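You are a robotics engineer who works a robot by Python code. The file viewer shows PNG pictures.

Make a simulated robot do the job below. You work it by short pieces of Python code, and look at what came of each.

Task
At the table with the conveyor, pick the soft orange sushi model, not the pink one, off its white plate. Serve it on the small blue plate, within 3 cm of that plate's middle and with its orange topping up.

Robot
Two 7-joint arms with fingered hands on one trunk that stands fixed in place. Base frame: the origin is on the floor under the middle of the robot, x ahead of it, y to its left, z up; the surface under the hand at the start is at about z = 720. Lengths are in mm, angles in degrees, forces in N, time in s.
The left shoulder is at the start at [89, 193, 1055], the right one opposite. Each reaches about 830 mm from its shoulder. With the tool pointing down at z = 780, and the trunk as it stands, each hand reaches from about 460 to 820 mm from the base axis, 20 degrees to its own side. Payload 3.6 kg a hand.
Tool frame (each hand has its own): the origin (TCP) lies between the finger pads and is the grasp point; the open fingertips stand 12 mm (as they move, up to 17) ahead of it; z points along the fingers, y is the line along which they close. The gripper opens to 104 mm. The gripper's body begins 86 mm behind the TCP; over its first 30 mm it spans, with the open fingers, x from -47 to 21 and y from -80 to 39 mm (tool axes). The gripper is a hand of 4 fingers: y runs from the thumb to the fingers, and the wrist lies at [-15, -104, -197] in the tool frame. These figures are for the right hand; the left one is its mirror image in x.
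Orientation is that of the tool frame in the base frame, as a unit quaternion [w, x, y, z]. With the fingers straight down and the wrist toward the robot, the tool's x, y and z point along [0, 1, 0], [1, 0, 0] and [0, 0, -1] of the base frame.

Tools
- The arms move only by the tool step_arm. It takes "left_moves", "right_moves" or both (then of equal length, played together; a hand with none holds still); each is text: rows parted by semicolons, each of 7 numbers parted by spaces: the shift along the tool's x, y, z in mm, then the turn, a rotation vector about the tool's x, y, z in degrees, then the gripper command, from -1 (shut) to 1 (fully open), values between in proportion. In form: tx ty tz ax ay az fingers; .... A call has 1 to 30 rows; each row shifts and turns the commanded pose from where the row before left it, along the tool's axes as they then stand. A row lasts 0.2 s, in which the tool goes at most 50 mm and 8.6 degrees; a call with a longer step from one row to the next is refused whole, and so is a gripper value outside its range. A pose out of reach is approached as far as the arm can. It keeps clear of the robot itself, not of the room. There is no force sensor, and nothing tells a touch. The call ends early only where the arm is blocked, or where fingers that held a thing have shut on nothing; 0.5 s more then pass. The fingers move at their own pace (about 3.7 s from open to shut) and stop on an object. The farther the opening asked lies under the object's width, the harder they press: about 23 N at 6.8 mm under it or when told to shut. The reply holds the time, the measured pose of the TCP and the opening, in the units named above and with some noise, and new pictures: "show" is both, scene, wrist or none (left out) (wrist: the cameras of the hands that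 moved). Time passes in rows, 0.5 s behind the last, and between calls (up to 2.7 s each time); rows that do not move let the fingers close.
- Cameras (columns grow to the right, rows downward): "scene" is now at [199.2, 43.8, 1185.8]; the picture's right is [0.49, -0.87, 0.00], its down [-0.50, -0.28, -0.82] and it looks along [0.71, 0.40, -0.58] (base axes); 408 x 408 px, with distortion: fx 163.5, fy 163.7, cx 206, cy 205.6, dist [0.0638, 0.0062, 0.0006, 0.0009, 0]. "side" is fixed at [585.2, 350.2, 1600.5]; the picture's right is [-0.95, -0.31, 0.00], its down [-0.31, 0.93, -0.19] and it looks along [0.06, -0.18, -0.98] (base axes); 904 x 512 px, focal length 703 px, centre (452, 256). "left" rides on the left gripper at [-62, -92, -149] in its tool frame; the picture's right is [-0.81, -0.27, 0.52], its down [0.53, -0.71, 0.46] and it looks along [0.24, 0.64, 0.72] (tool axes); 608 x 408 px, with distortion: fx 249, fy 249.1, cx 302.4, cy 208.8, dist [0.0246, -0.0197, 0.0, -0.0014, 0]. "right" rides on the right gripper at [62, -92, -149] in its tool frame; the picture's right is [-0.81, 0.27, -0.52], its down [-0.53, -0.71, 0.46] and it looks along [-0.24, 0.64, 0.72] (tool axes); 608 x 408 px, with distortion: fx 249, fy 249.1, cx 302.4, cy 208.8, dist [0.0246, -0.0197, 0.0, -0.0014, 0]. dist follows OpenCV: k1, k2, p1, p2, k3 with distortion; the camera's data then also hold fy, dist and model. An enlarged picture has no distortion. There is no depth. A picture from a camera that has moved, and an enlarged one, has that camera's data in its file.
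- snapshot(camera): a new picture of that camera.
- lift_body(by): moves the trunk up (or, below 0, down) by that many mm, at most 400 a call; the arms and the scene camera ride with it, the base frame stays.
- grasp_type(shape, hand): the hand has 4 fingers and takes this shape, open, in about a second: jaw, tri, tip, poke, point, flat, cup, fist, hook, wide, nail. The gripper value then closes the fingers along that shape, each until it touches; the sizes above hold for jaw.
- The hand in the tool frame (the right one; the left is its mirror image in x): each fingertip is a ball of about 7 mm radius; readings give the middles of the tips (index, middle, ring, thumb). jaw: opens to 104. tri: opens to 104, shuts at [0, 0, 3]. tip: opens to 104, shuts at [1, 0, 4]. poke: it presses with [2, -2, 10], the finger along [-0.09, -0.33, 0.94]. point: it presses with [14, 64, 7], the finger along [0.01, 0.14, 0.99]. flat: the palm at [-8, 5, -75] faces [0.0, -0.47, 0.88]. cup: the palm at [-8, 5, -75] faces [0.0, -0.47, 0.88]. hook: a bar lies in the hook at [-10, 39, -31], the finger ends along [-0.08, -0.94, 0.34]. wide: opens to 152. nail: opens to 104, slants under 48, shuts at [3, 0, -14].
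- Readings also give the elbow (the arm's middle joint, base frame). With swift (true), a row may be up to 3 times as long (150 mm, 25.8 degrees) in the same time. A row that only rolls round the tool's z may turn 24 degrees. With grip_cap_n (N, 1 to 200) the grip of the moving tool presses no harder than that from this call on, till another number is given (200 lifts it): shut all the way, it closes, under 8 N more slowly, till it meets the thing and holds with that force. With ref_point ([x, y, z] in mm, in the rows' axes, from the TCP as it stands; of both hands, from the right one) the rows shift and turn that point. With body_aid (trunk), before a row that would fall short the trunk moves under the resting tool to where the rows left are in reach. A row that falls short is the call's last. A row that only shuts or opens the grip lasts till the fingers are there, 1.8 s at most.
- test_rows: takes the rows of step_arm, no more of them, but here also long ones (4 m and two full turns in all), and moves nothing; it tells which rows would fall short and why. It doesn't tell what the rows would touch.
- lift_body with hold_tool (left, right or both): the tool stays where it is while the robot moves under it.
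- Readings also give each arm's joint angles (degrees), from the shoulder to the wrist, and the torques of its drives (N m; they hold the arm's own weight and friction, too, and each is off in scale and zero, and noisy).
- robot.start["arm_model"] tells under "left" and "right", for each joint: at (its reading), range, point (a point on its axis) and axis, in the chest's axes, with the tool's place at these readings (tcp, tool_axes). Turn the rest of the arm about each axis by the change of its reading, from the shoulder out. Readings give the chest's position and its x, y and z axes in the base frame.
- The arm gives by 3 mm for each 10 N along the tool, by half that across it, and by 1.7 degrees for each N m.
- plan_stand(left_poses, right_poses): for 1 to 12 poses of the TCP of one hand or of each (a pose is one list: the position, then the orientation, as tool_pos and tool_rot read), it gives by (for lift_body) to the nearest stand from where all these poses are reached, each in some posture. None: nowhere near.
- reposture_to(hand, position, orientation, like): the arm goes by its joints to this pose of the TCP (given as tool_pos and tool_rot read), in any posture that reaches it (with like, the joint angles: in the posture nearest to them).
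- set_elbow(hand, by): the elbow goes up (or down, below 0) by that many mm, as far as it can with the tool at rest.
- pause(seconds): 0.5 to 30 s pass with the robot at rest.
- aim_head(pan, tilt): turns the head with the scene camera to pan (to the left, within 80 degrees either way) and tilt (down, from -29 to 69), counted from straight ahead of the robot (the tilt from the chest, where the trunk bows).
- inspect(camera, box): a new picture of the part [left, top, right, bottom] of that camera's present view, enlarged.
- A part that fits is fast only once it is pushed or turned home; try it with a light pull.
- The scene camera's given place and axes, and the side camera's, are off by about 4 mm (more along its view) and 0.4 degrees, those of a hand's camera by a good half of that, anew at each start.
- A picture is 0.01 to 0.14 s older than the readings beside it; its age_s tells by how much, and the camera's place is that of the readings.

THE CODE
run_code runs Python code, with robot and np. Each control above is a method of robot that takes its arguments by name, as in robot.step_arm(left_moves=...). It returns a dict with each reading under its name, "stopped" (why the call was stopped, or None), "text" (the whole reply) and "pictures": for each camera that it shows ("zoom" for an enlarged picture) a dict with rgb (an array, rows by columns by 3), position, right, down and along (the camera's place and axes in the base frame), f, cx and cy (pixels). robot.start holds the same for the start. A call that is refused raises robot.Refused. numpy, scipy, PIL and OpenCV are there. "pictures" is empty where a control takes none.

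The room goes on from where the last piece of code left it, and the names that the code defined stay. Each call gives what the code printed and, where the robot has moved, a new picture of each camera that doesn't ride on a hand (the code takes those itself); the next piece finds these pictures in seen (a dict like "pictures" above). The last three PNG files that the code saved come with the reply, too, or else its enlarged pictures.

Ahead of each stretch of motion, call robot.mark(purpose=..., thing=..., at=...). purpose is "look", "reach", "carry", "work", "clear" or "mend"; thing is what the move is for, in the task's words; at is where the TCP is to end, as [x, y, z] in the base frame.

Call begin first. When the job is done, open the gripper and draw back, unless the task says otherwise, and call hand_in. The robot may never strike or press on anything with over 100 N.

Request:
begin()

```text
The code runs in /workdir/runs/start0.
clock: 0.0
left_tool_pos: [392.9, 367.9, 894.2]
left_tool_rot: [0.0, 0.707, 0.707, 0.0]
left_grip_width: 103.5
left_shape: jaw
left_fingertips: [[-5.9, 58.4, 2.4], [11.5, 59.2, 3.6], [28.0, 60.3, -0.3], [0.0, -58.8, 2.0]]
left_joint angles: [20.4, 60.9, 42.5, 136.4, 68.7, -94.2, 24.1]
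left_joint torques: [5.52, 10.9, 5.68, 0.55, -0.14, 0.56, 0.18]
left_elbow: [76.0, 473.7, 919.6]
right_tool_pos: [515.2, 30.2, 901.7]
right_tool_rot: [-0.001, 0.707, 0.707, -0.001]
right_grip_width: 103.7
right_shape: jaw
right_fingertips: [[5.8, 58.2, 3.1], [-11.2, 58.6, 4.6], [-28.2, 58.7, 0.3], [0.0, -58.6, 1.7]]
right_joint angles: [139.0, 20.0, -96.3, 111.8, -115.5, 85.5, -85.9]
right_joint torques: [14.31, 0.24, 8.41, 0.03, -0.76, 0.01, 0.0]
right_elbow: [386.6, -271.9, 1126.0]
trunk travel left (down, up): [-283.0, 253.0]
chest position: [74.0, 0.6, 1065.9]
chest axes: [[0.8183, 0.0003, -0.5747], [-0.0004, 1.0, 0.0], [0.5747, 0.0002, 0.8183]]
head pan, tilt: [29.4, 35.3]
at 0 s; pictures: scene, side
```

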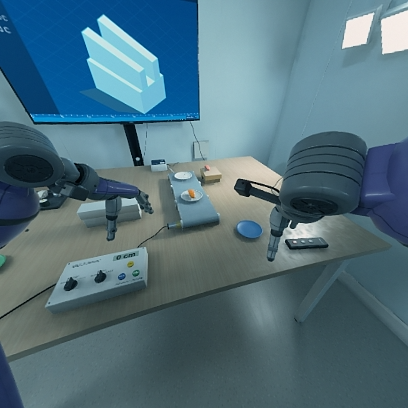

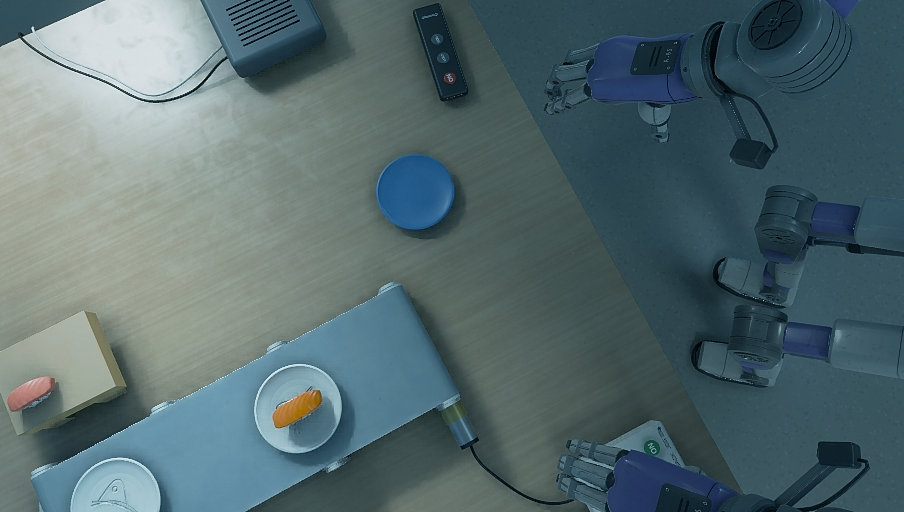

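```python
from PIL import Image
print(robot.start.keys())
print(robot.start['text'])
for k,v in robot.start['pictures'].items():
    print(k,{a:b for a,b in v.items() if a!='rgb'})
print(robot.start['arm_model'])
z1=robot.inspect(camera='side',box=[230,345,370,475])
z2=robot.inspect(camera='scene',box=[160,165,230,235])
z3=robot.inspect(camera='side',box=[350,130,490,260])
for z in (z1,z2,z3):
    print({a:b for a,b in z['pictures']['zoom'].items() if a!='rgb'}, z['pictures']['zoom']['rgb'].shape)
```

```text
dict_keys(['stopped', 'text', 'clock', 'left_tool_pos', 'left_tool_rot', 'left_grip_width', 'left_shape', 'left_fingertips', 'left_joint angles', 'left_joint torques', 'left_elbow', 'right_tool_pos', 'right_tool_rot', 'right_grip_width', 'right_shape', 'right_fingertips', 'right_joint angles', 'right_joint torques', 'right_elbow', 'trunk travel left (down, up)', 'chest position', 'chest axes', 'head pan, tilt', 'pictures', 'arm_model'])
clock: 0.0
left_tool_pos: [392.9, 367.9, 894.2]
left_tool_rot: [0.0, 0.707, 0.707, 0.0]
left_grip_width: 103.5
left_shape: jaw
left_fingertips: [[-5.9, 58.4, 2.4], [11.5, 59.2, 3.6], [28.0, 60.3, -0.3], [0.0, -58.8, 2.0]]
left_joint angles: [20.4, 60.9, 42.5, 136.4, 68.7, -94.2, 24.1]
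left_joint torques: [5.52, 10.9, 5.68, 0.55, -0.14, 0.56, 0.18]
left_elbow: [76.0, 473.7, 919.6]
right_tool_pos: [515.2, 30.2, 901.7]
right_tool_rot: [-0.001, 0.707, 0.707, -0.001]
right_grip_width: 103.7
right_shape: jaw
right_fingertips: [[5.8, 58.2, 3.1], [-11.2, 58.6, 4.6], [-28.2, 58.7, 0.3], [0.0, -58.6, 1.7]]
right_joint angles: [139.0, 20.0, -96.3, 111.8, -115.5, 85.5, -85.9]
right_joint torques: [14.31, 0.24, 8.41, 0.03, -0.76, 0.01, 0.0]
right_elbow: [386.6, -271.9, 1126.0]
trunk travel left (down, up): [-283.0, 253.0]
chest position: [74.0, 0.6, 1065.9]
chest axes: [[0.8183, 0.0003, -0.5747], [-0.0004, 1.0, 0.0], [0.5747, 0.0002, 0.8183]]
head pan, tilt: [29.4, 35.3]
scene {'position': array([ 199.2,   43.8, 1185.8]), 'right': array([ 0.492 , -0.8706,  0.    ]), 'down': array([-0.5029, -0.2842, -0.8163]), 'along': array([ 0.7107,  0.4016, -0.5776]), 'f': 163.5, 'cx': 206.0, 'cy': 205.6, 'fy': 163.7, 'dist': array([0.0638, 0.0062, 0.0006, 0.0009, 0.    ]), 'model': 'radial', 'age_s': 0.027}
right {'position': array([ 423.6,   92.4, 1051. ]), 'right': array([ 0.2729, -0.8108,  0.5178]), 'down': array([-0.7126, -0.5319, -0.4574]), 'along': array([ 0.6463, -0.2442, -0.723 ]), 'f': 249.0, 'cx': 302.4, 'cy': 208.8, 'fy': 249.1, 'dist': array([ 0.0246, -0.0197,  0.    , -0.0014,  0.    ]), 'model': 'radial', 'age_s': 0.026}
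left {'position': array([ 301.2,  304.5, 1044. ]), 'right': array([-0.2737, -0.8115, -0.5163]), 'down': array([-0.7139,  0.5311, -0.4563]), 'along': array([ 0.6446,  0.2437, -0.7247]), 'f': 249.0, 'cx': 302.4, 'cy': 208.8, 'fy': 249.1, 'dist': array([ 0.0246, -0.0197,  0.    , -0.0014,  0.    ]), 'model': 'radial', 'age_s': 0.051}
side {'position': array([ 585.2,  350.2, 1600.5]), 'right': array([-0.95  , -0.3121,  0.    ]), 'down': array([-0.3065,  0.9329, -0.1889]), 'along': array([ 0.059 , -0.1794, -0.982 ]), 'f': 703.4, 'cx': 452.0, 'cy': 256.0, 'age_s': 0.033}
{'left': {'at': [20.44, 60.88, 42.47, 136.44, 68.7, -94.16, 24.08], 'range': [[-66.0, 170.0], [-23.0, 147.0], [-147.0, 147.0], [2.0, 144.0], [-164.0, 164.0], [-115.0, 115.0], [-172.0, 172.0]], 'point': [[20.0, 124.6, 0.0], [20.0, 192.6, 0.0], [35.9, 274.4, -42.7], [87.2, 474.8, -118.6], [120.3, 461.8, -28.8], [161.7, 382.1, 145.3], [214.0, 382.2, 128.4]], 'axis': [[0.0, -1.0, 0.0], [0.937, 0.0, 0.3492], [-0.17, -0.8736, 0.456], [0.8577, -0.359, -0.3681], [-0.2112, 0.4066, -0.8888], [-0.1252, -0.9131, -0.388], [-0.9515, -0.0002, 0.3076]], 'slides': [False, False, False, False, False, False, False], 'tcp': [360.5, 367.2, 43.9], 'tool_axes': [[-0.0003, 1.0, -0.0002], [0.8183, 0.0004, 0.5748], [0.5748, 0.0, -0.8183]]}, 'right': {'at': [138.97, 19.98, -96.29, 111.85, -115.53, 85.46, -85.87], 'range': [[-66.0, 170.0], [-23.0, 147.0], [-147.0, 147.0], [2.0, 144.0], [-164.0, 164.0], [-115.0, 115.0], [-172.0, 172.0]], 'point': [[20.0, -124.6, 0.0], [20.0, -192.6, 0.0], [77.7, -224.6, 66.4], [221.4, -272.0, 226.6], [246.4, -179.5, 239.2], [257.0, 15.2, 221.0], [309.3, 15.2, 204.1]], 'axis': [[0.0, -1.0, 0.0], [0.7543, 0.0, -0.6565], [0.617, -0.3417, 0.7089], [-0.7252, 0.1029, 0.6808], [0.054, 0.9942, -0.0928], [-0.3067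, -0.0719, -0.9491], [0.9516, -0.0008, -0.3075]], 'slides': [False, False, False, False, False, False, False], 'tcp': [455.9, 30.1, 119.7], 'tool_axes': [[0.0008, 1.0, -0.0001], [0.8182, -0.0006, 0.5749], [0.5749, -0.0006, -0.8182]]}}
{'position': array([ 585.2,  350.2, 1600.5]), 'right': array([-0.95  , -0.3121,  0.    ]), 'down': array([-0.3065,  0.9329, -0.1889]), 'along': array([ 0.059 , -0.1794, -0.982 ]), 'f': 2770.1, 'cx': 1050.6, 'cy': -350.5, 'age_s': 0.033} (512, 904, 3)
{'position': array([ 199.2,   43.8, 1185.8]), 'right': array([ 0.492 , -0.8706,  0.    ]), 'down': array([-0.5029, -0.2842, -0.8163]), 'along': array([ 0.7107,  0.4016, -0.5776]), 'f': 956.1, 'cx': 267.9, 'cy': 236.2, 'age_s': 0.027} (408, 408, 3)
{'position': array([ 585.2,  350.2, 1600.5]), 'right': array([-0.95  , -0.3121,  0.    ]), 'down': array([-0.3065,  0.9329, -0.1889]), 'along': array([ 0.059 , -0.1794, -0.982 ]), 'f': 2770.1, 'cx': 578.0, 'cy': 496.2, 'age_s': 0.033} (512, 904, 3)
at 0 s; pictures: 002_zoom.png, 003_zoom.png, 004_zoom.png
```

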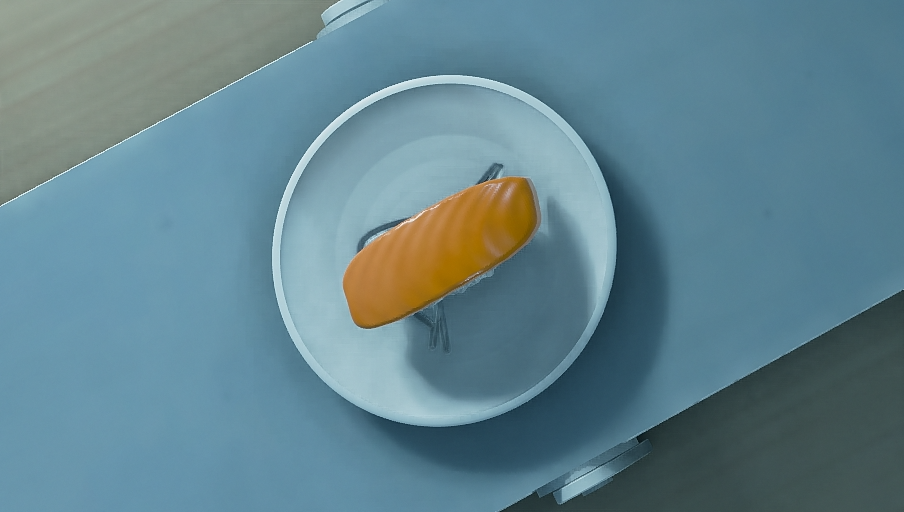

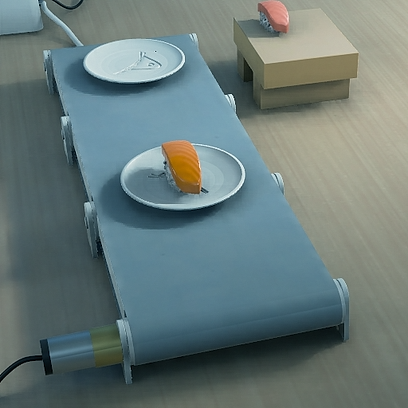

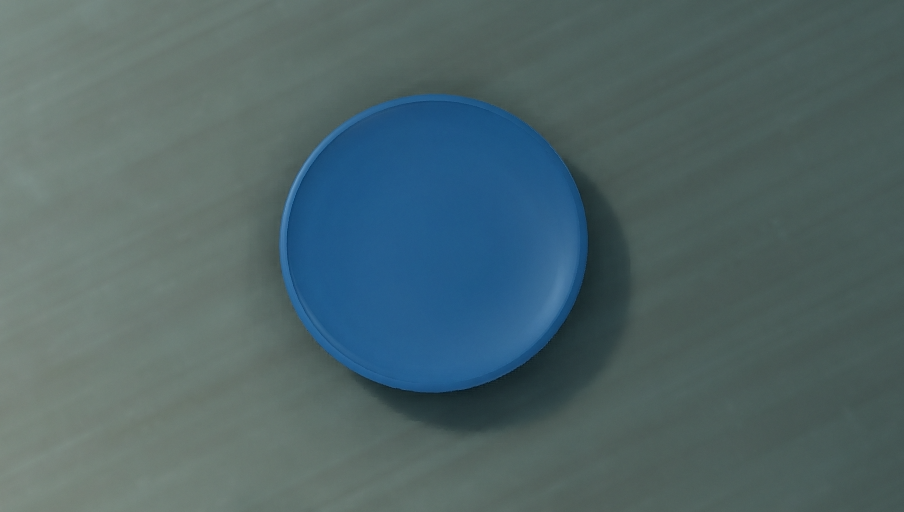

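```python
import cv2
from scipy.spatial.transform import Rotation as Rot
S1=z1['pictures']['zoom'];C1=z2['pictures']['zoom'];S2=z3['pictures']['zoom']
def ray(c,uv):
    uv=np.array(uv,float)
    if c.get('dist') is not None and 'dist' in c:
        K=np.array([[c['f'],0,c['cx']],[0,c.get('fy',c['f']),c['cy']],[0,0,1]])
        x,y=cv2.undistortPoints(uv.reshape(1,1,2),K,np.array(c['dist'])).ravel()
    else:
        x=(uv[0]-c['cx'])/c['f'];y=(uv[1]-c['cy'])/c['f']
    d=x*np.array(c['right'])+y*np.array(c['down'])+np.array(c['along'])
    return np.array(c['position'],float),d/np.linalg.norm(d)
def onz(c,uv,z):
    o,d=ray(c,uv);return o+d*(z-o[2])/d[2]
def tri(*obs):
    A=np.zeros((3,3));b=np.zeros(3);rs=[ray(c,uv) for c,uv in obs]
    for o,d in rs:
        M=np.eye(3)-np.outer(d,d);A+=M;b+=M@o
    p=np.linalg.solve(A,b)
    return p,[round(float(np.linalg.norm(np.cross(p-o,d))),1) for o,d in rs]
def proj(c,P):
    P=np.atleast_2d(P)-np.array(c['position'])
    X=np.stack([P@c['right'],P@c['down'],P@c['along']],1)
    K=np.array([[c['f'],0,c['cx']],[0,c.get('fy',c['f']),c['cy']],[0,0,1]])
    return cv2.projectPoints(X,np.zeros(3),np.zeros(3),K,np.array(c.get('dist',np.zeros(5))))[0].reshape(-1,2)
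def save(c,name,s=1):
    im=Image.fromarray(c['rgb']);im.resize((int(im.width*s),int(im.height*s)),Image.LANCZOS).save(name)
C2=robot.inspect(camera='scene',box=[176,180,208,212])['pictures']['zoom']
C3=robot.inspect(camera='scene',box=[229,210,269,250])['pictures']['zoom']
print({a:b for a,b in C2.items() if a!='rgb'})
save(C2,'a.png',2);save(C3,'b.png',2)
L0=robot.snapshot(camera='left')['pictures']['left'];R0=robot.snapshot(camera='right')['pictures']['right']
Image.fromarray(np.hstack([L0['rgb'],R0['rgb']])).save('c.png')
```

```text
{'position': array([ 199.2,   43.8, 1185.8]), 'right': array([ 0.492 , -0.8706,  0.    ]), 'down': array([-0.5029, -0.2842, -0.8163]), 'along': array([ 0.7107,  0.4016, -0.5776]), 'f': 2086.3, 'cx': 382.1, 'cy': 326.1, 'age_s': 0.027}
at 0 s; pictures: a.png, b.png, c.png
```

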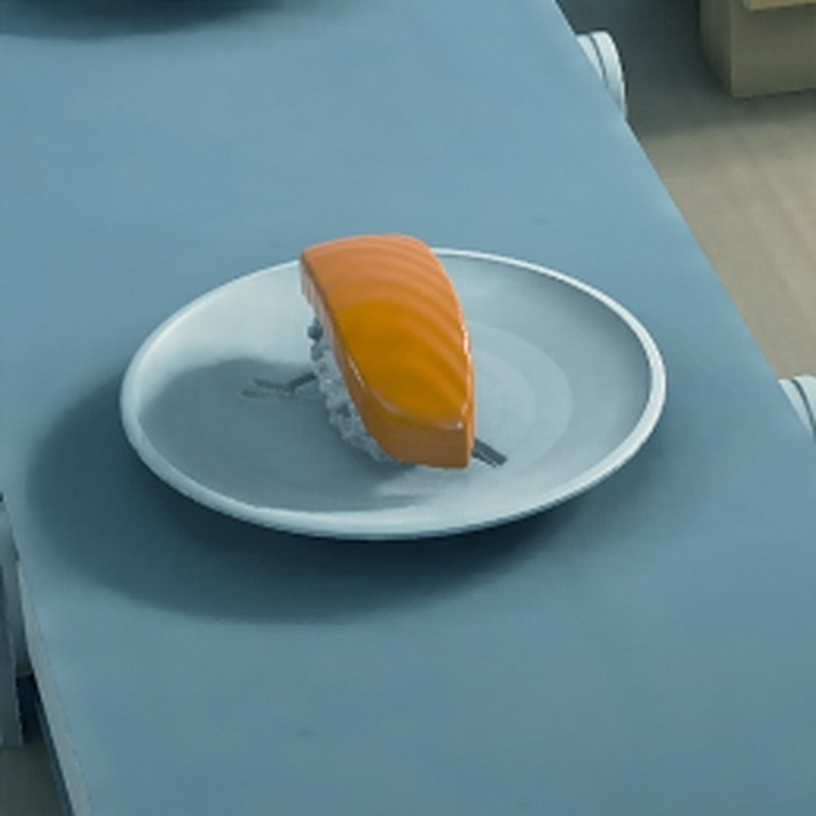

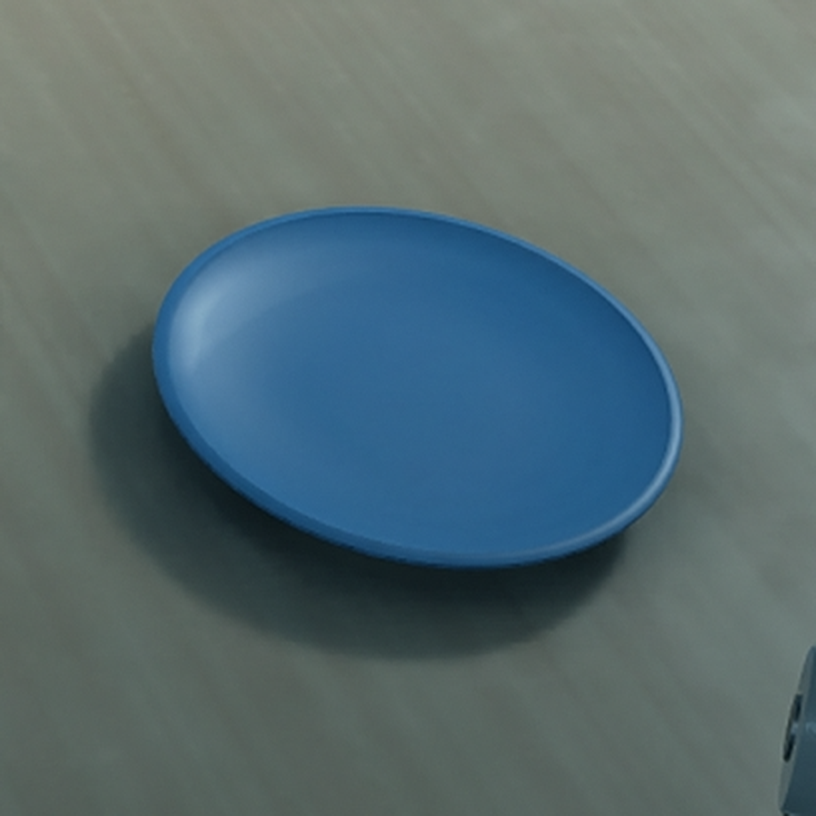

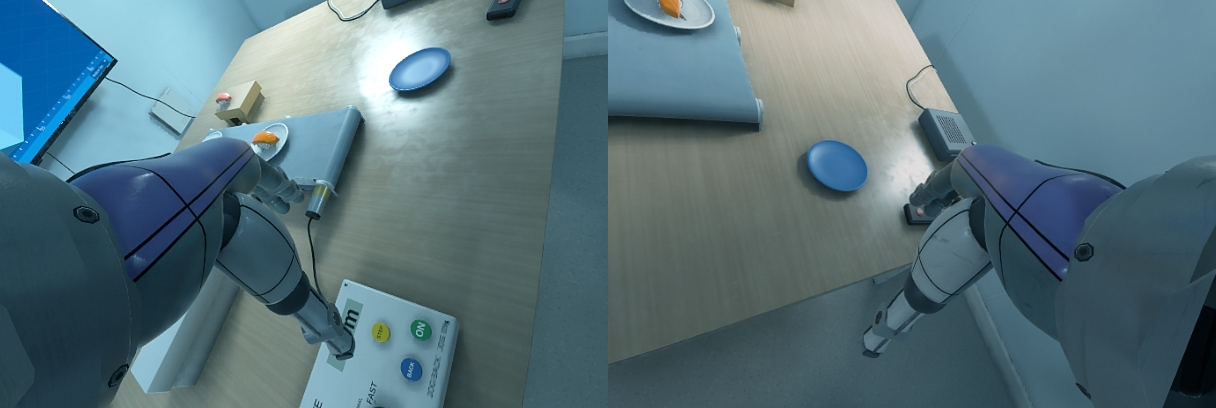

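```python
L1=robot.inspect(camera='left',box=[230,115,305,165])['pictures']['zoom']
L2=robot.inspect(camera='left',box=[375,40,465,100])['pictures']['zoom']
R1=robot.inspect(camera='right',box=[175,130,283,202])['pictures']['zoom']
R2=robot.inspect(camera='right',box=[5,0,125,80])['pictures']['zoom']
save(L1,'a.png',2)
Image.fromarray(np.hstack([L2['rgb'],R1['rgb']])).save('b.png')
save(R2,'c.png',2)
print(tri((S1,(444.5,250.5)),(C2,(394/2,388/2))))
print(tri((S2,(434,243.5)),(C3,(417/2,383/2))))
print('fish mark',tri((S1,(499,165)),(C2,(503/2,461/2))))
print('fish mark',tri((S1,(440,349)),(C2,(246/2,388/2))))
for a,b in [((528,179),(463,428)),((537,222),(388,428)),((360,327),(303,255)),((344,280),(408,236))]:
    print(tri((S1,a),(C2,np.array(b)/2)))
```

```text
(array([744.08824749, 426.58814867, 777.63656198]), [3.7, 3.7])
(array([706.98349358, 128.7954662 , 730.57598516]), [2.6, 2.6])
fish mark (array([738.33413634, 399.06014974, 773.45215226]), [3.8, 3.8])
fish mark (array([735.84218211, 453.90907681, 773.80273497]), [4.3, 4.3])
(array([726.45262621, 399.41655888, 786.9743946 ]), [3.8, 3.8])
(array([719.41193619, 410.28720978, 787.50284508]), [4.2, 4.2])
(array([755.94387579, 453.17419113, 792.68798431]), [4.5, 4.5])
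(array([766.27744147, 439.80760109, 795.05734833]), [1.5, 1.5])
at 0 s; pictures: a.png, b.png, c.png
```

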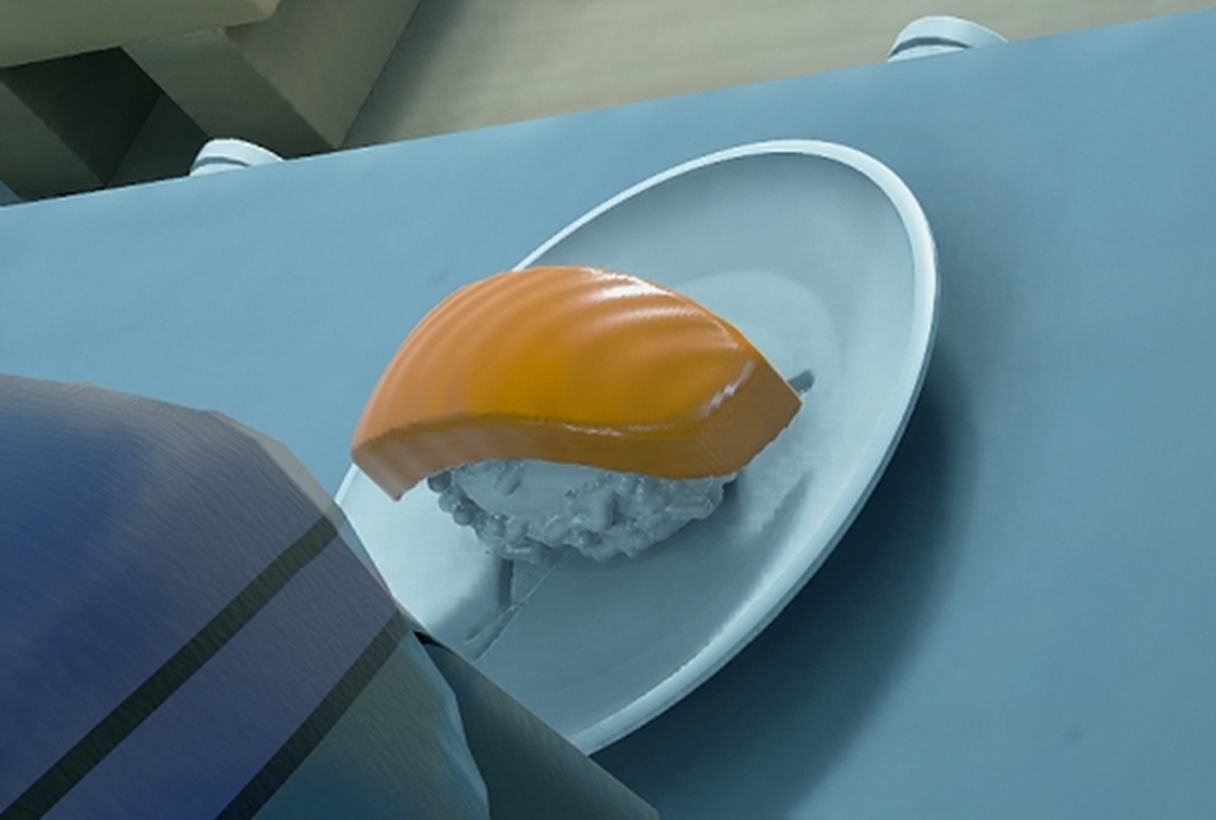

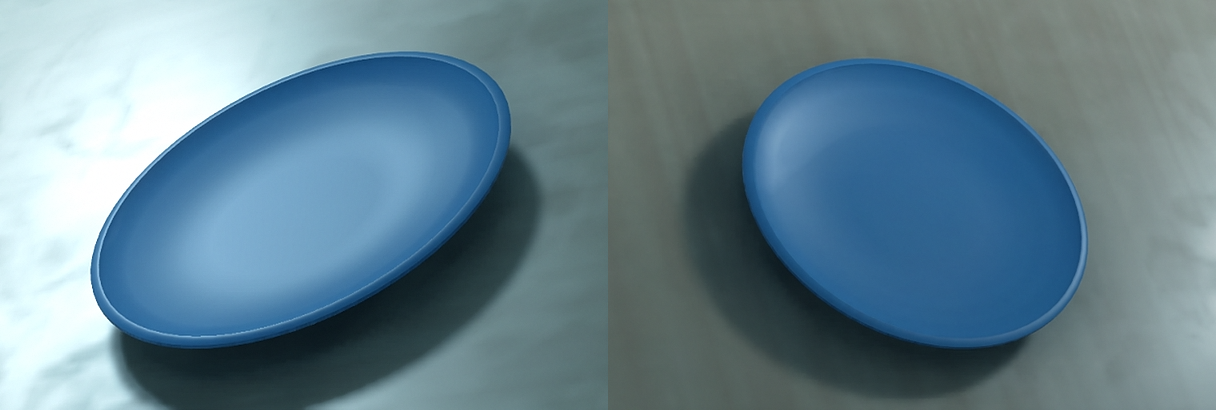

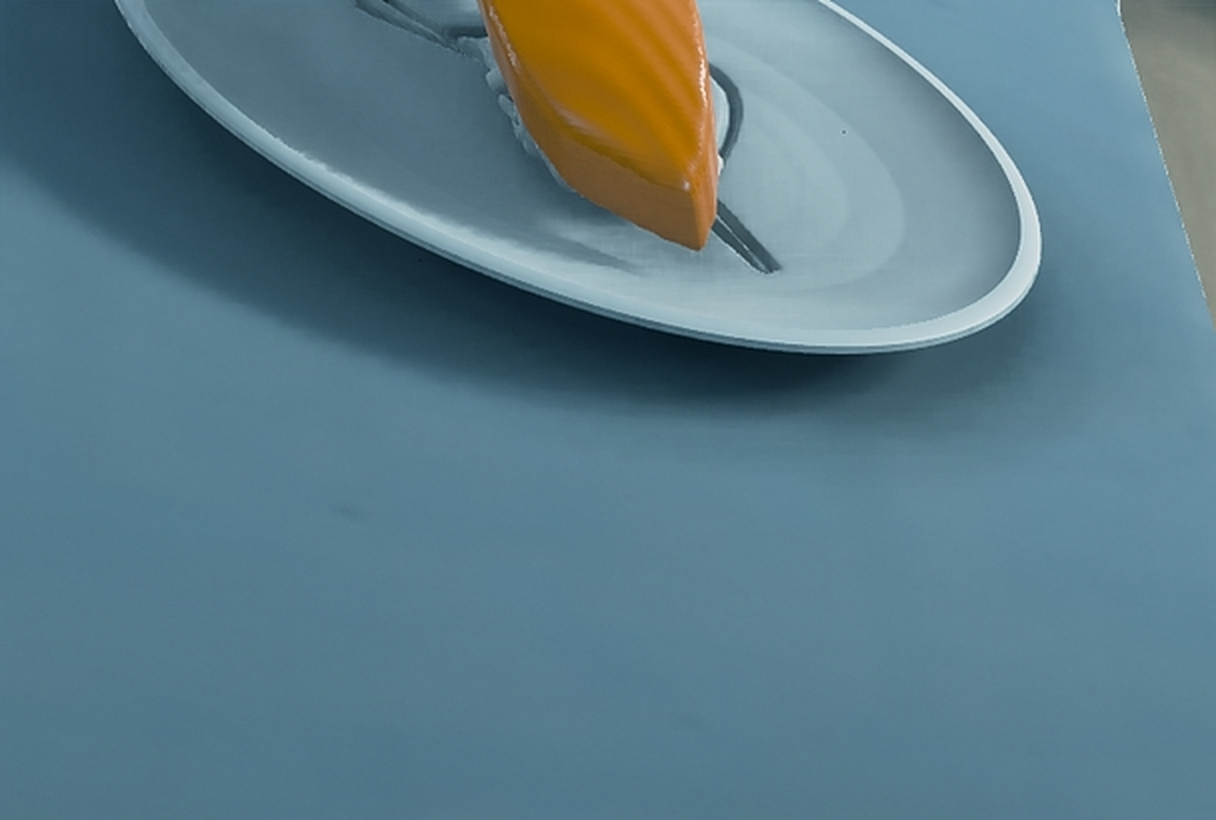

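```python
from scipy.optimize import least_squares
for c,uv in [(S1,(767,213)),(C2,(152,367)),(R2,(347/2,256)),(R2,(685/2,360.5)),(L1,(537,369)),(S1,(167,222)),(C2,(270.5,110)),(L1,(219,137))]:
    print(onz(c,uv,765).round(1))
def bluecontour(c):
    a=c['rgb'].astype(float)
    m=((a[...,2]-a[...,1])>14).astype(np.uint8)
    m=cv2.morphologyEx(m,cv2.MORPH_OPEN,np.ones((3,3)))
    cs,_=cv2.findContours(m,cv2.RETR_EXTERNAL,cv2.CHAIN_APPROX_NONE)
    k=max(cs,key=cv2.contourArea)[:,0,:].astype(float)
    return k[::len(k)//24]+0.5
BC={n:bluecontour(c) for n,c in dict(S2=S2,C3=C3,L2=L2,R1=R1).items()}
for n in BC: print(n,cv2.fitEllipse(BC[n].astype(np.float32)))
cams={'S1':(S1,0),'S2':(S2,0),'C2':(C2,1),'C3':(C3,1),'L1':(L1,2),'L2':(L2,2),'R1':(R1,3),'R2':(R2,3)}
h=lambda *a:np.array(a,float)/2
WC={'S1':np.array([(272,250),(617,245),(447,75),(444,426),(321,130),(566,374)],float),
    'C2':h((120,402),(667,380),(380,538),(440,247),(200,292),(600,300),(600,473),(200,500)),
    'L1':h((790,139),(939,280),(600,751),(520,262),(650,180),(900,180),(800,580),(890,435)),
    'R2':h((115,0),(1041,240),(840,353),(835,0),(300,193),(520,288),(960,97))}
PT=[{'S1':(499,165),'C2':h(503,461),'L1':h(811,377),'R2':h(772,270)},
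    {'C2':h(467,467),'R2':h(698,250),'L1':h(801,403)},
    {'S1':(167,222),'C2':h(541,220),'L1':h(438,274)},
    {'S1':(767,213),'C2':h(304,734),'L1':h(1074,738),'R2':h(347,512)},
    {'S1':(527,180),'C2':h(462,426),'R2':h(689,187)},
    {'S1':(359,326),'C2':h(303,256),'L1':h(353,450)},
    ]
def adj(c,p):
    R=Rot.from_rotvec(np.radians(p[3:])).as_matrix();d=dict(c)
    d['position']=c['position']+p[:3]
    for k in('right','down','along'):d[k]=R@c[k]
    return d
P0=[tri(*[(cams[n][0],uv) for n,uv in o.items()])[0] for o in PT]
x0=np.r_[np.zeros(24),[744,426,778,52],[707,129,731,48],np.ravel(P0)]
sig=np.array([[3,3,4,.3,.3,.3],[3,3,3,.3,.3,.3],[2,2,2,.2,.2,.2],[2,2,2,.2,.2,.2]]).ravel()
def res(x):
    cc={n:adj(c,x[6*i:6*i+6]) for n,(c,i) in cams.items()}
    r=list(x[:24]/sig)
    for D,q in((WC,x[24:28]),(BC,x[28:32])):
        for n,pts in D.items():
            for uv in pts:r.append((np.linalg.norm(onz(cc[n],uv,q[2])[:2]-q[:2])-q[3])/1.0)
    for j,o in enumerate(PT):
        p=x[32+3*j:35+3*j]
        for n,uv in o.items():
            a,d=ray(cc[n],uv);r+=list(np.cross(p-a,d)/0.5)
    return np.array(r)
so=least_squares(res,x0,loss='soft_l1');X=so.x
np.set_printoptions(suppress=True,precision=2,linewidth=150)
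print(so.cost);print(X[:24].reshape(4,6));print(X[24:32]);print(X[32:].reshape(-1,3))
print(np.sqrt(np.diag(np.linalg.inv(so.jac.T@so.jac)))[24:32])
cc={n:adj(c,X[6*i:6*i+6]) for n,(c,i) in cams.items()}
```

```text
[662.1 384.9 765. ]
[657.6 392.6 765. ]
[657.3 377.2 765. ]
[658.4 336.2 765. ]
[654.8 376.3 765. ]
[829.6 442.6 765. ]
[827.8 451.4 765. ]
[822.  433.7 765. ]
S2 ((433.71575927734375, 243.36294555664062), (297.9747619628906, 308.9666442871094), 83.30555725097656)
C3 ((208.78164672851562, 193.91854858398438), (173.70428466796875, 270.6908264160156), 104.22969818115234)
L2 ((301.28460693359375, 199.9530487060547), (236.95762634277344, 457.7295227050781), 62.60272979736328)
R1 ((306.7848205566406, 203.7602081298828), (263.1390380859375, 367.0502014160156), 118.81511688232422)
21.02385824809985
[[-1.04 -0.93  0.94 -0.03  0.17 -0.16]
 [ 2.9  -1.5  -3.59 -0.45  0.06 -0.25]
 [ 1.47  4.03 -1.01  0.29  0.15  0.15]
 [-3.04 -0.87  3.22 -0.02  0.11  0.08]]
[744.59 422.04 771.99  50.66 704.3  123.89 730.44  50.44]
[[738.65 394.3  767.09]
 [727.65 394.93 771.96]
 [827.8  441.36 760.39]
 [659.04 383.55 760.61]
 [727.11 395.02 781.08]
 [757.24 448.36 786.3 ]]
[3.81 3.   3.82 0.46 3.61 2.14 4.07 0.4 ]
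at 0 s; pictures: none, as the robot has not moved
```

```python
a=S1['rgb'].astype(float);m=((a[...,0]-a[...,2])>25).astype(np.uint8)
k=max(cv2.findContours(m,cv2.RETR_EXTERNAL,cv2.CHAIN_APPROX_NONE)[0],key=cv2.contourArea)[:,0,:]+.5
W=np.array([onz(cc['S1'],uv,788) for uv in k])
rect=cv2.minAreaRect(W[:,:2].astype(np.float32));print(rect)
ys,xs=np.nonzero(m);WW=np.array([onz(cc['S1'],(x+.5,y+.5),790)[:2] for x,y in zip(xs[::7],ys[::7])])
cen=WW.mean(0);ev,V=np.linalg.eigh(np.cov(WW.T));u=V[:,1]*np.sign(V[0,1]);v=np.array([-u[1],u[0]]);print(cen,u,np.degrees(np.arctan2(u[1],u[0])))
s=(W[:,:2]-cen)@u;t=(W[:,:2]-cen)@v
for s0 in range(-30,31,5):
    q=abs(s-s0)<1;print(s0,t[q].min().round(1),t[q].max().round(1))
# left side profile from L1
def onplane(c,uv,p,n):
    o,d=ray(c,uv);return o+d*((p-o)@n)/(d@n)
for name,uv,off in [('top edge',(490,415),12),('low edge',(500,458),12),('top edge',(600,430),12),('low edge',(600,468),12),('corner',(353,450),11),('corner low',(397,499),11),('rice bottom',(540,561),11),('rice bottom',(620,557),11),('rice',(445,510),11),('rice',(700,520),8),('top far',(570,266),-11)]:
    p=onplane(cc['L1'],h(*uv),np.r_[cen+v*off,0],np.r_[v,0]);print(name,((p[:2]-cen)@u).round(1),p[2].round(1))
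def Rdown(yaw):
    c,s=np.cos(np.radians(yaw)),np.sin(np.radians(yaw))
    y=np.array([c,s,0]);z=np.array([0,0,-1.]);return np.stack([np.cross(y,z),y,z],1)
def quat(R):
    q=Rot.from_matrix(R).as_quat();return [float(q[3]),*map(float,q[:3])]
for hand,yaw in (('left',-33),('left',147),('right',-33),('right',147)):
    try:
        r=robot.plan_stand(**{hand+'_poses':[[743,422,780]+quat(Rdown(yaw)),[743,422,840]+quat(Rdown(yaw)),[704,124,740]+quat(Rdown(yaw))]});print(hand,yaw,r['text'])
    except Exception as e:print(e)
```

```text
((742.4981079101562, 421.0074157714844), (61.24469757080078, 24.357160568237305), 47.72335433959961)
[742.24 421.25] [0.66 0.75] 48.67141524774979
-30 -6.6 3.5
-25 -9.3 9.6
-20 -10.7 11.1
-15 -11.6 11.8
-10 -12.1 11.8
-5 -12.3 11.7
0 -12.3 11.8
5 -12.6 11.7
10 -12.5 11.6
15 -12.4 11.3
20 -11.7 11.0
25 -9.9 9.8
30 -4.6 7.7
top edge -6.8 795.5
low edge -1.7 788.3
top edge -21.2 790.8
low edge -15.6 784.5
corner 22.1 791.8
corner low 23.2 782.4
rice bottom 10.0 768.4
rice bottom -3.6 767.6
rice 17.1 779.4
rice -17.5 769.3
top far -7.3 794.8
left -33 by: None
left 147 by: None
right -33 by: None
right 147 by: None
at 0 s; pictures: scene, side
```

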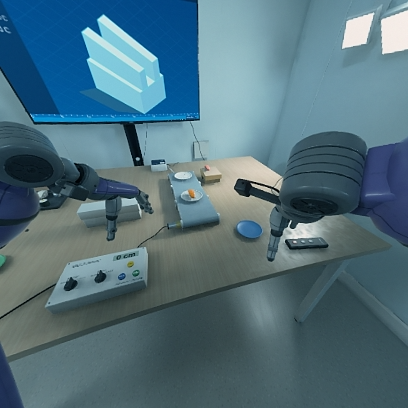

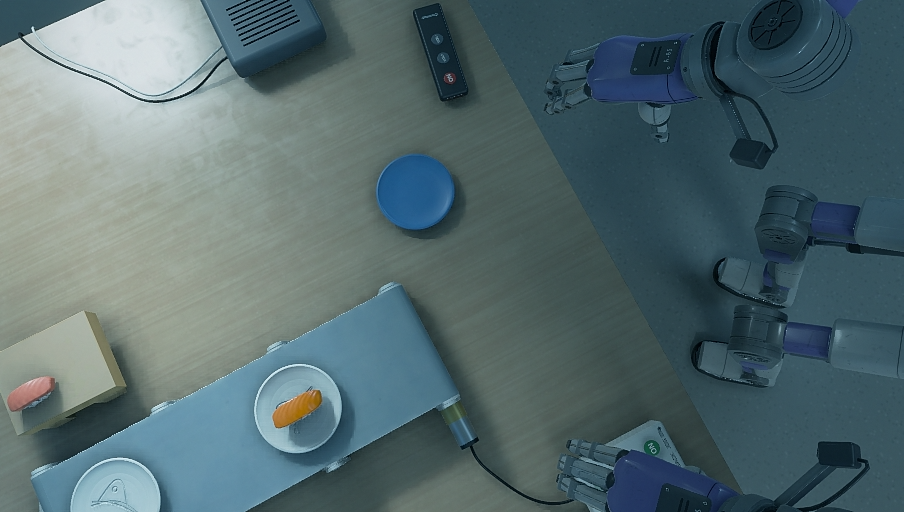

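```python
def Rg(yaw,lean=0,pitch=0):
    return Rdown(yaw)@Rot.from_euler('y',lean,degrees=True).as_matrix()@Rot.from_euler('x',pitch,degrees=True).as_matrix()
def pose(r,hand='left'):
    q=r[hand+'_tool_rot'];return np.array(r[hand+'_tool_pos'],float),Rot.from_quat([*q[1:],q[0]]).as_matrix()
def rows(p,R,way):
    out=[]
    for p2,R2_,g in way:
        d=R.T@(np.array(p2)-p);w=Rot.from_matrix(R.T@R2_).as_rotvec(degrees=True)
        out.append(' '.join('%.2f'%x for x in (*d,*w))+' %.3f'%g);p,R=np.array(p2,float),R2_
    return '; '.join(out)
p0,R0_=pose(robot.start)
for lean in (0,10,15,20,25,30,35,40):
    R=Rg(-41.5,lean)
    way=[([742,421,840],R,0),([742,421,779],R,0),([742,421,830],R,0),([704,124,800],R,0),([704,124,738],R,0)]
    print(lean,R[:,2],robot.test_rows(left_moves=rows(p0,R0_,way))['text'])
    print(robot.plan_stand(left_poses=[list(w[0])+quat(R) for w in way])['text'])
```

```text
0 [ 0.  0. -1.] left hand would fall short: row 1, 2, 3, 4 (row 1: the arm is stretched; short by 52.0 mm and 6.0 degrees; another posture of the arm reaches the last pose; with body_aid the robot looks for a place from which the rows are in reach)
left fingertips at the last pose, as now bent (base frame): [[744.0, 81.0, 736.0], [756.0, 93.0, 735.0], [768.0, 105.0, 739.0], [660.0, 163.0, 737.0]]
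by: None
10 [ 0.12  0.13 -0.98] left hand would fall short: row 1, 2, 3, 4, 5 (row 1: joint 2 at its end (1 is at the shoulder); short by 25.0 mm and 3.0 degrees; another posture of the arm reaches the last pose; with body_aid the robot looks for a place from which the rows are in reach)
left fingertips at the last pose, as now bent (base frame): [[744.0, 81.0, 735.0], [756.0, 93.0, 737.0], [768.0, 104.0, 743.0], [661.0, 163.0, 737.0]]
by: None
15 [ 0.17  0.19 -0.97] left hand would fall short: row 1, 2, 3, 4, 5 (row 1: joint 2 at its end (1 is at the shoulder); short by 10.0 mm and 1.0 degrees; another posture of the arm reaches the last pose; with body_aid the robot looks for a place from which the rows are in reach)
left fingertips at the last pose, as now bent (base frame): [[745.0, 81.0, 734.0], [756.0, 93.0, 738.0], [767.0, 104.0, 746.0], [661.0, 163.0, 737.0]]
by: None
20 [ 0.23  0.26 -0.94] every row is in reach
left fingertips at the last pose, as now bent (base frame): [[745.0, 82.0, 734.0], [757.0, 93.0, 739.0], [767.0, 103.0, 748.0], [661.0, 163.0, 737.0]]
by: None
25 [ 0.28  0.32 -0.91] every row is in reach
left fingertips at the last pose, as now bent (base frame): [[745.0, 82.0, 734.0], [756.0, 93.0, 740.0], [766.0, 103.0, 751.0], [661.0, 163.0, 737.0]]
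by: -200.0
30 [ 0.33  0.37 -0.87] every row is in reach
left fingertips at the last pose, as now bent (base frame): [[746.0, 82.0, 733.0], [756.0, 93.0, 741.0], [766.0, 102.0, 753.0], [661.0, 163.0, 737.0]]
by: -200.0
35 [ 0.38  0.43 -0.82] every row is in reach
left fingertips at the last pose, as now bent (base frame): [[746.0, 83.0, 733.0], [756.0, 93.0, 742.0], [765.0, 101.0, 755.0], [661.0, 163.0, 737.0]]
by: -200.0
40 [ 0.43  0.48 -0.77] every row is in reach
left fingertips at the last pose, as now bent (base frame): [[746.0, 83.0, 733.0], [756.0, 93.0, 743.0], [764.0, 100.0, 757.0], [661.0, 163.0, 737.0]]
by: -200.0
at 0 s; pictures: scene, side
```

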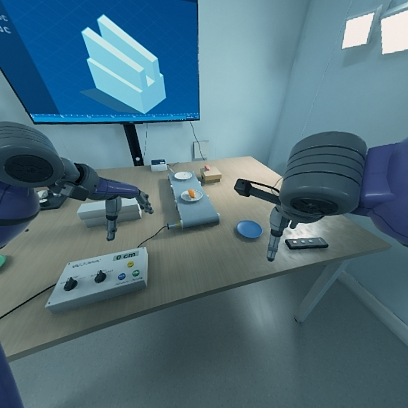

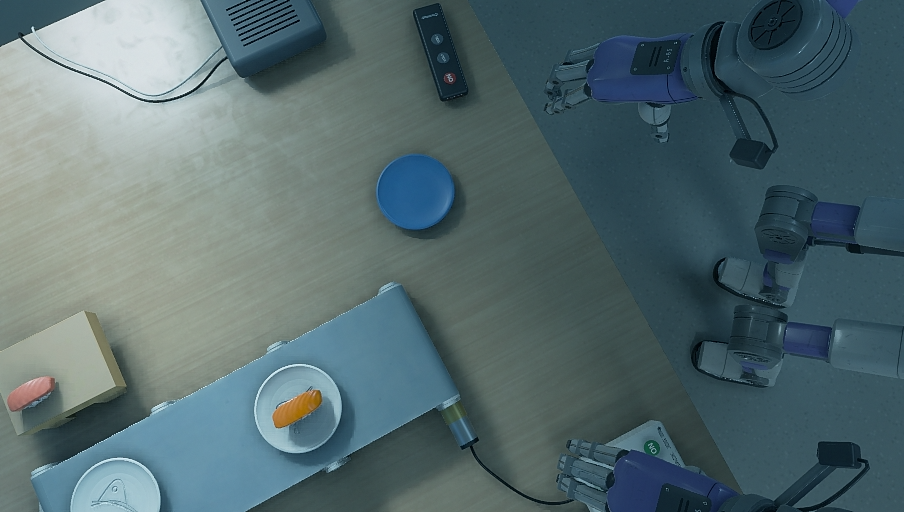

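```python
from scipy.spatial.transform import Slerp
from scipy.special import comb
gv=lambda w:w/52-1
def path(ctrl,Ra,Rb,ga,gb,n,rs=(0,1)):
    ctrl=np.array(ctrl,float);m=len(ctrl)-1
    tt=np.linspace(0,1,400);B=sum(comb(m,i)*((tt**i*(1-tt)**(m-i))[:,None])*ctrl[i] for i in range(m+1))
    L=np.r_[0,np.cumsum(np.linalg.norm(np.diff(B,axis=0),axis=1))];L/=L[-1]
    sl=Slerp([0,1],Rot.from_matrix([Ra,Rb]));out=[]
    for i in range(1,n+1):
        t=i/n;s=t*t*(3-2*t)
        out.append((np.array([np.interp(s,L,B[:,j]) for j in range(3)]),sl(np.clip((s-rs[0])/(rs[1]-rs[0]),0,1)).as_matrix(),ga+(gb-ga)*min(1,t*1.2)))
    return out
RG=Rg(-41.5,25);RP=Rg(-68,25)
G=np.array([*(cen-u*4),788]);PRE=G+np.r_[-u*16,48]
way1=path([p0,[600,385,900],PRE],R0_,RG,1,gv(52),15)
rest=[(G,RG,0),(G+[0,0,50],RG,0),([701,123,825],RP,0),([701,123,742],RP,0),([680,140,860],RP,0)]
t=robot.test_rows(left_moves=rows(p0,R0_,way1+rest))['text'];print(t,G,PRE)
if t.startswith('every row'):
    robot.mark(purpose='reach',thing='orange sushi model',at=G.tolist())
    r=robot.grasp_type(shape='tri',hand='left');print(r['left_fingertips'],r['left_tool_pos'])
    r=robot.step_arm(left_moves=rows(p0,R0_,way1),show='wrist');print(r['text'])
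    LW=r['pictures']['left'];save(LW,'a.png',2)
```

```text
every row is in reach
left fingertips at the last pose, as now bent (base frame): [[698.0, 84.0, 856.0], [713.0, 89.0, 862.0], [726.0, 93.0, 873.0], [659.0, 194.0, 859.0]] [739.59 418.24 788.  ] [729.03 406.23 836.  ]
[[-8.2, 58.7, 2.7], [8.6, 58.7, 4.4], [24.8, -6.5, -50.9], [0.0, -58.8, 2.0]] [393.1, 367.8, 894.2]
clock: 4.4
left_tool_pos: [729.2, 405.9, 836.1]
left_tool_rot: [-0.088, 0.89, 0.4, 0.199]
left_grip_width: 52.0
left_shape: tri
left_fingertips: [[-9.2, 33.6, 4.4], [9.1, 33.2, 3.9], [24.8, -7.6, -55.1], [0.0, -33.8, 3.9]]
left_joint angles: [-44.3, 133.9, 57.4, 52.1, 126.1, -33.1, -58.2]
left_joint torques: [18.42, 1.55, 5.87, -2.97, 0.23, 0.64, 0.21]
left_elbow: [318.2, 400.7, 1081.0]
right_tool_pos: [515.3, 30.2, 901.7]
right_tool_rot: [-0.001, 0.707, 0.707, -0.001]
right_grip_width: 103.7
right_shape: jaw
right_fingertips: [[5.8, 58.2, 3.1], [-11.2, 58.6, 4.6], [-28.2, 58.7, 0.3], [0.0, -58.6, 1.7]]
right_joint angles: [139.0, 20.0, -96.3, 111.8, -115.5, 85.5, -85.9]
right_joint torques: [14.32, 0.86, 8.25, 0.04, -0.76, 0.0, -0.02]
right_elbow: [386.6, -271.9, 1126.0]
left joints allow a turn about the tool's z of: [20.0, -10.0]
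trunk travel left (down, up): [-283.0, 253.0]
chest position: [74.1, 0.6, 1065.7]
chest axes: [[0.8182, 0.0, -0.5749], [0.0, 1.0, 0.0], [0.5749, 0.0, 0.8182]]
head pan, tilt: [29.4, 35.3]
at 4 s; pictures: scene, side, a.png
```

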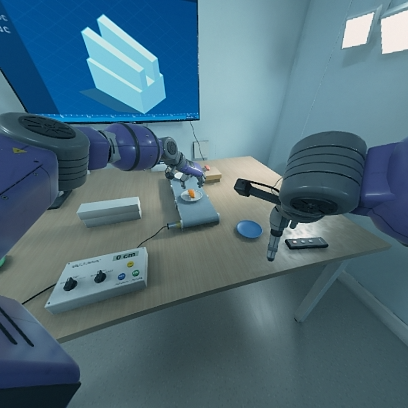

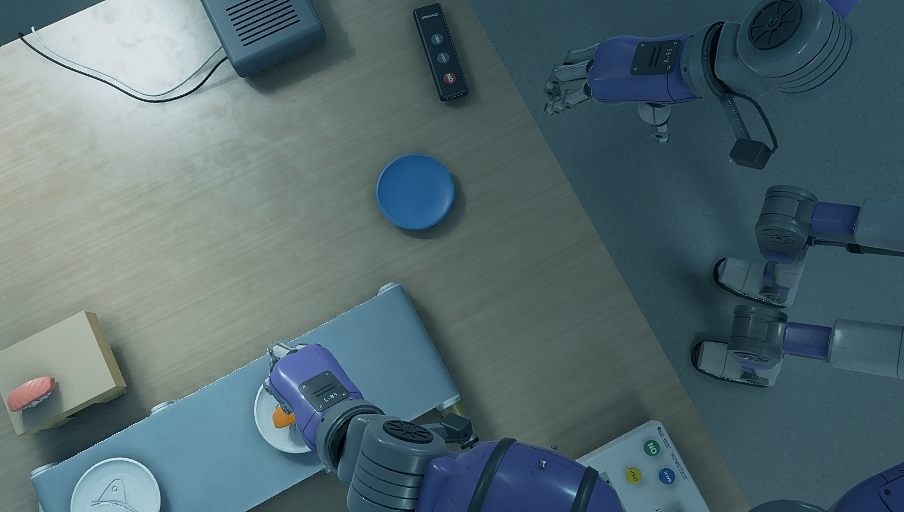

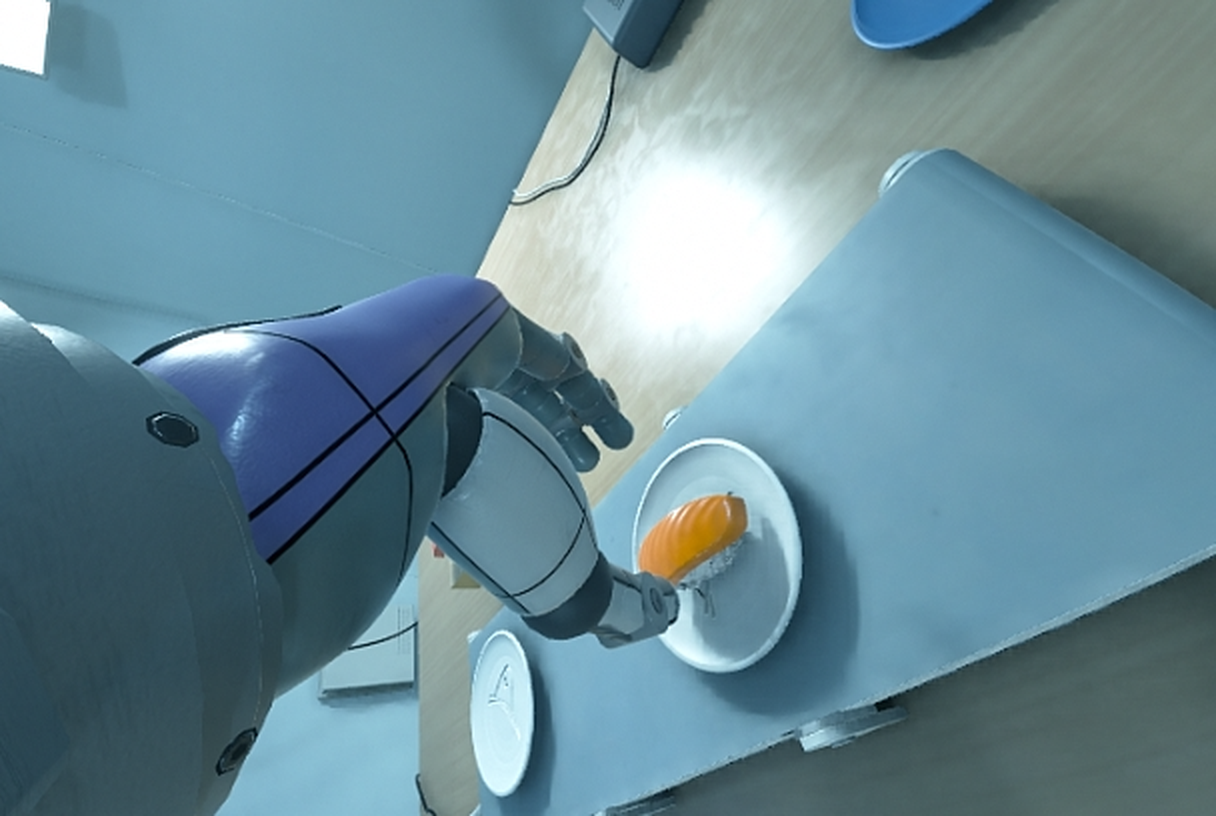

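```python
L3=robot.inspect(camera='left',box=[270,190,480,345])['pictures']['zoom']
C4=robot.inspect(camera='scene',box=[170,165,214,209])['pictures']['zoom']
def overlay(c,cadj,name,pts,s=2,circ=None):
    im=cv2.resize(c['rgb'],None,fx=s,fy=s,interpolation=cv2.INTER_CUBIC)
    for P in pts:
        q=proj(cadj,P)[0]*s;cv2.drawMarker(im,(int(q[0]),int(q[1])),(255,0,0),cv2.MARKER_CROSS,10,1)
    if circ is not None:
        th=np.linspace(0,2*np.pi,40)
        for q in proj(cadj,np.c_[circ[0]+circ[3]*np.cos(th),circ[1]+circ[3]*np.sin(th),circ[2]+0*th])*s:cv2.circle(im,(int(q[0]),int(q[1])),1,(255,0,255),-1)
    Image.fromarray(im).save(name)
p1,R1_=pose(r);tips=[p1+R1_@np.array(t) for t in r['left_fingertips']];print(tips)
overlay(L3,L3,'a.png',tips+list(X[32:].reshape(-1,3)),circ=X[24:28])
overlay(C4,adj(C4,X[6:12]),'b.png',tips+list(X[32:].reshape(-1,3)),circ=X[24:28])
```

```text
[array([750.04, 378.74, 828.29]), array([760.59, 391.24, 836.52]), array([722.77, 410.33, 896.5 ]), array([705.04, 429.59, 832.48])]
at 4 s; pictures: a.png, b.png
```

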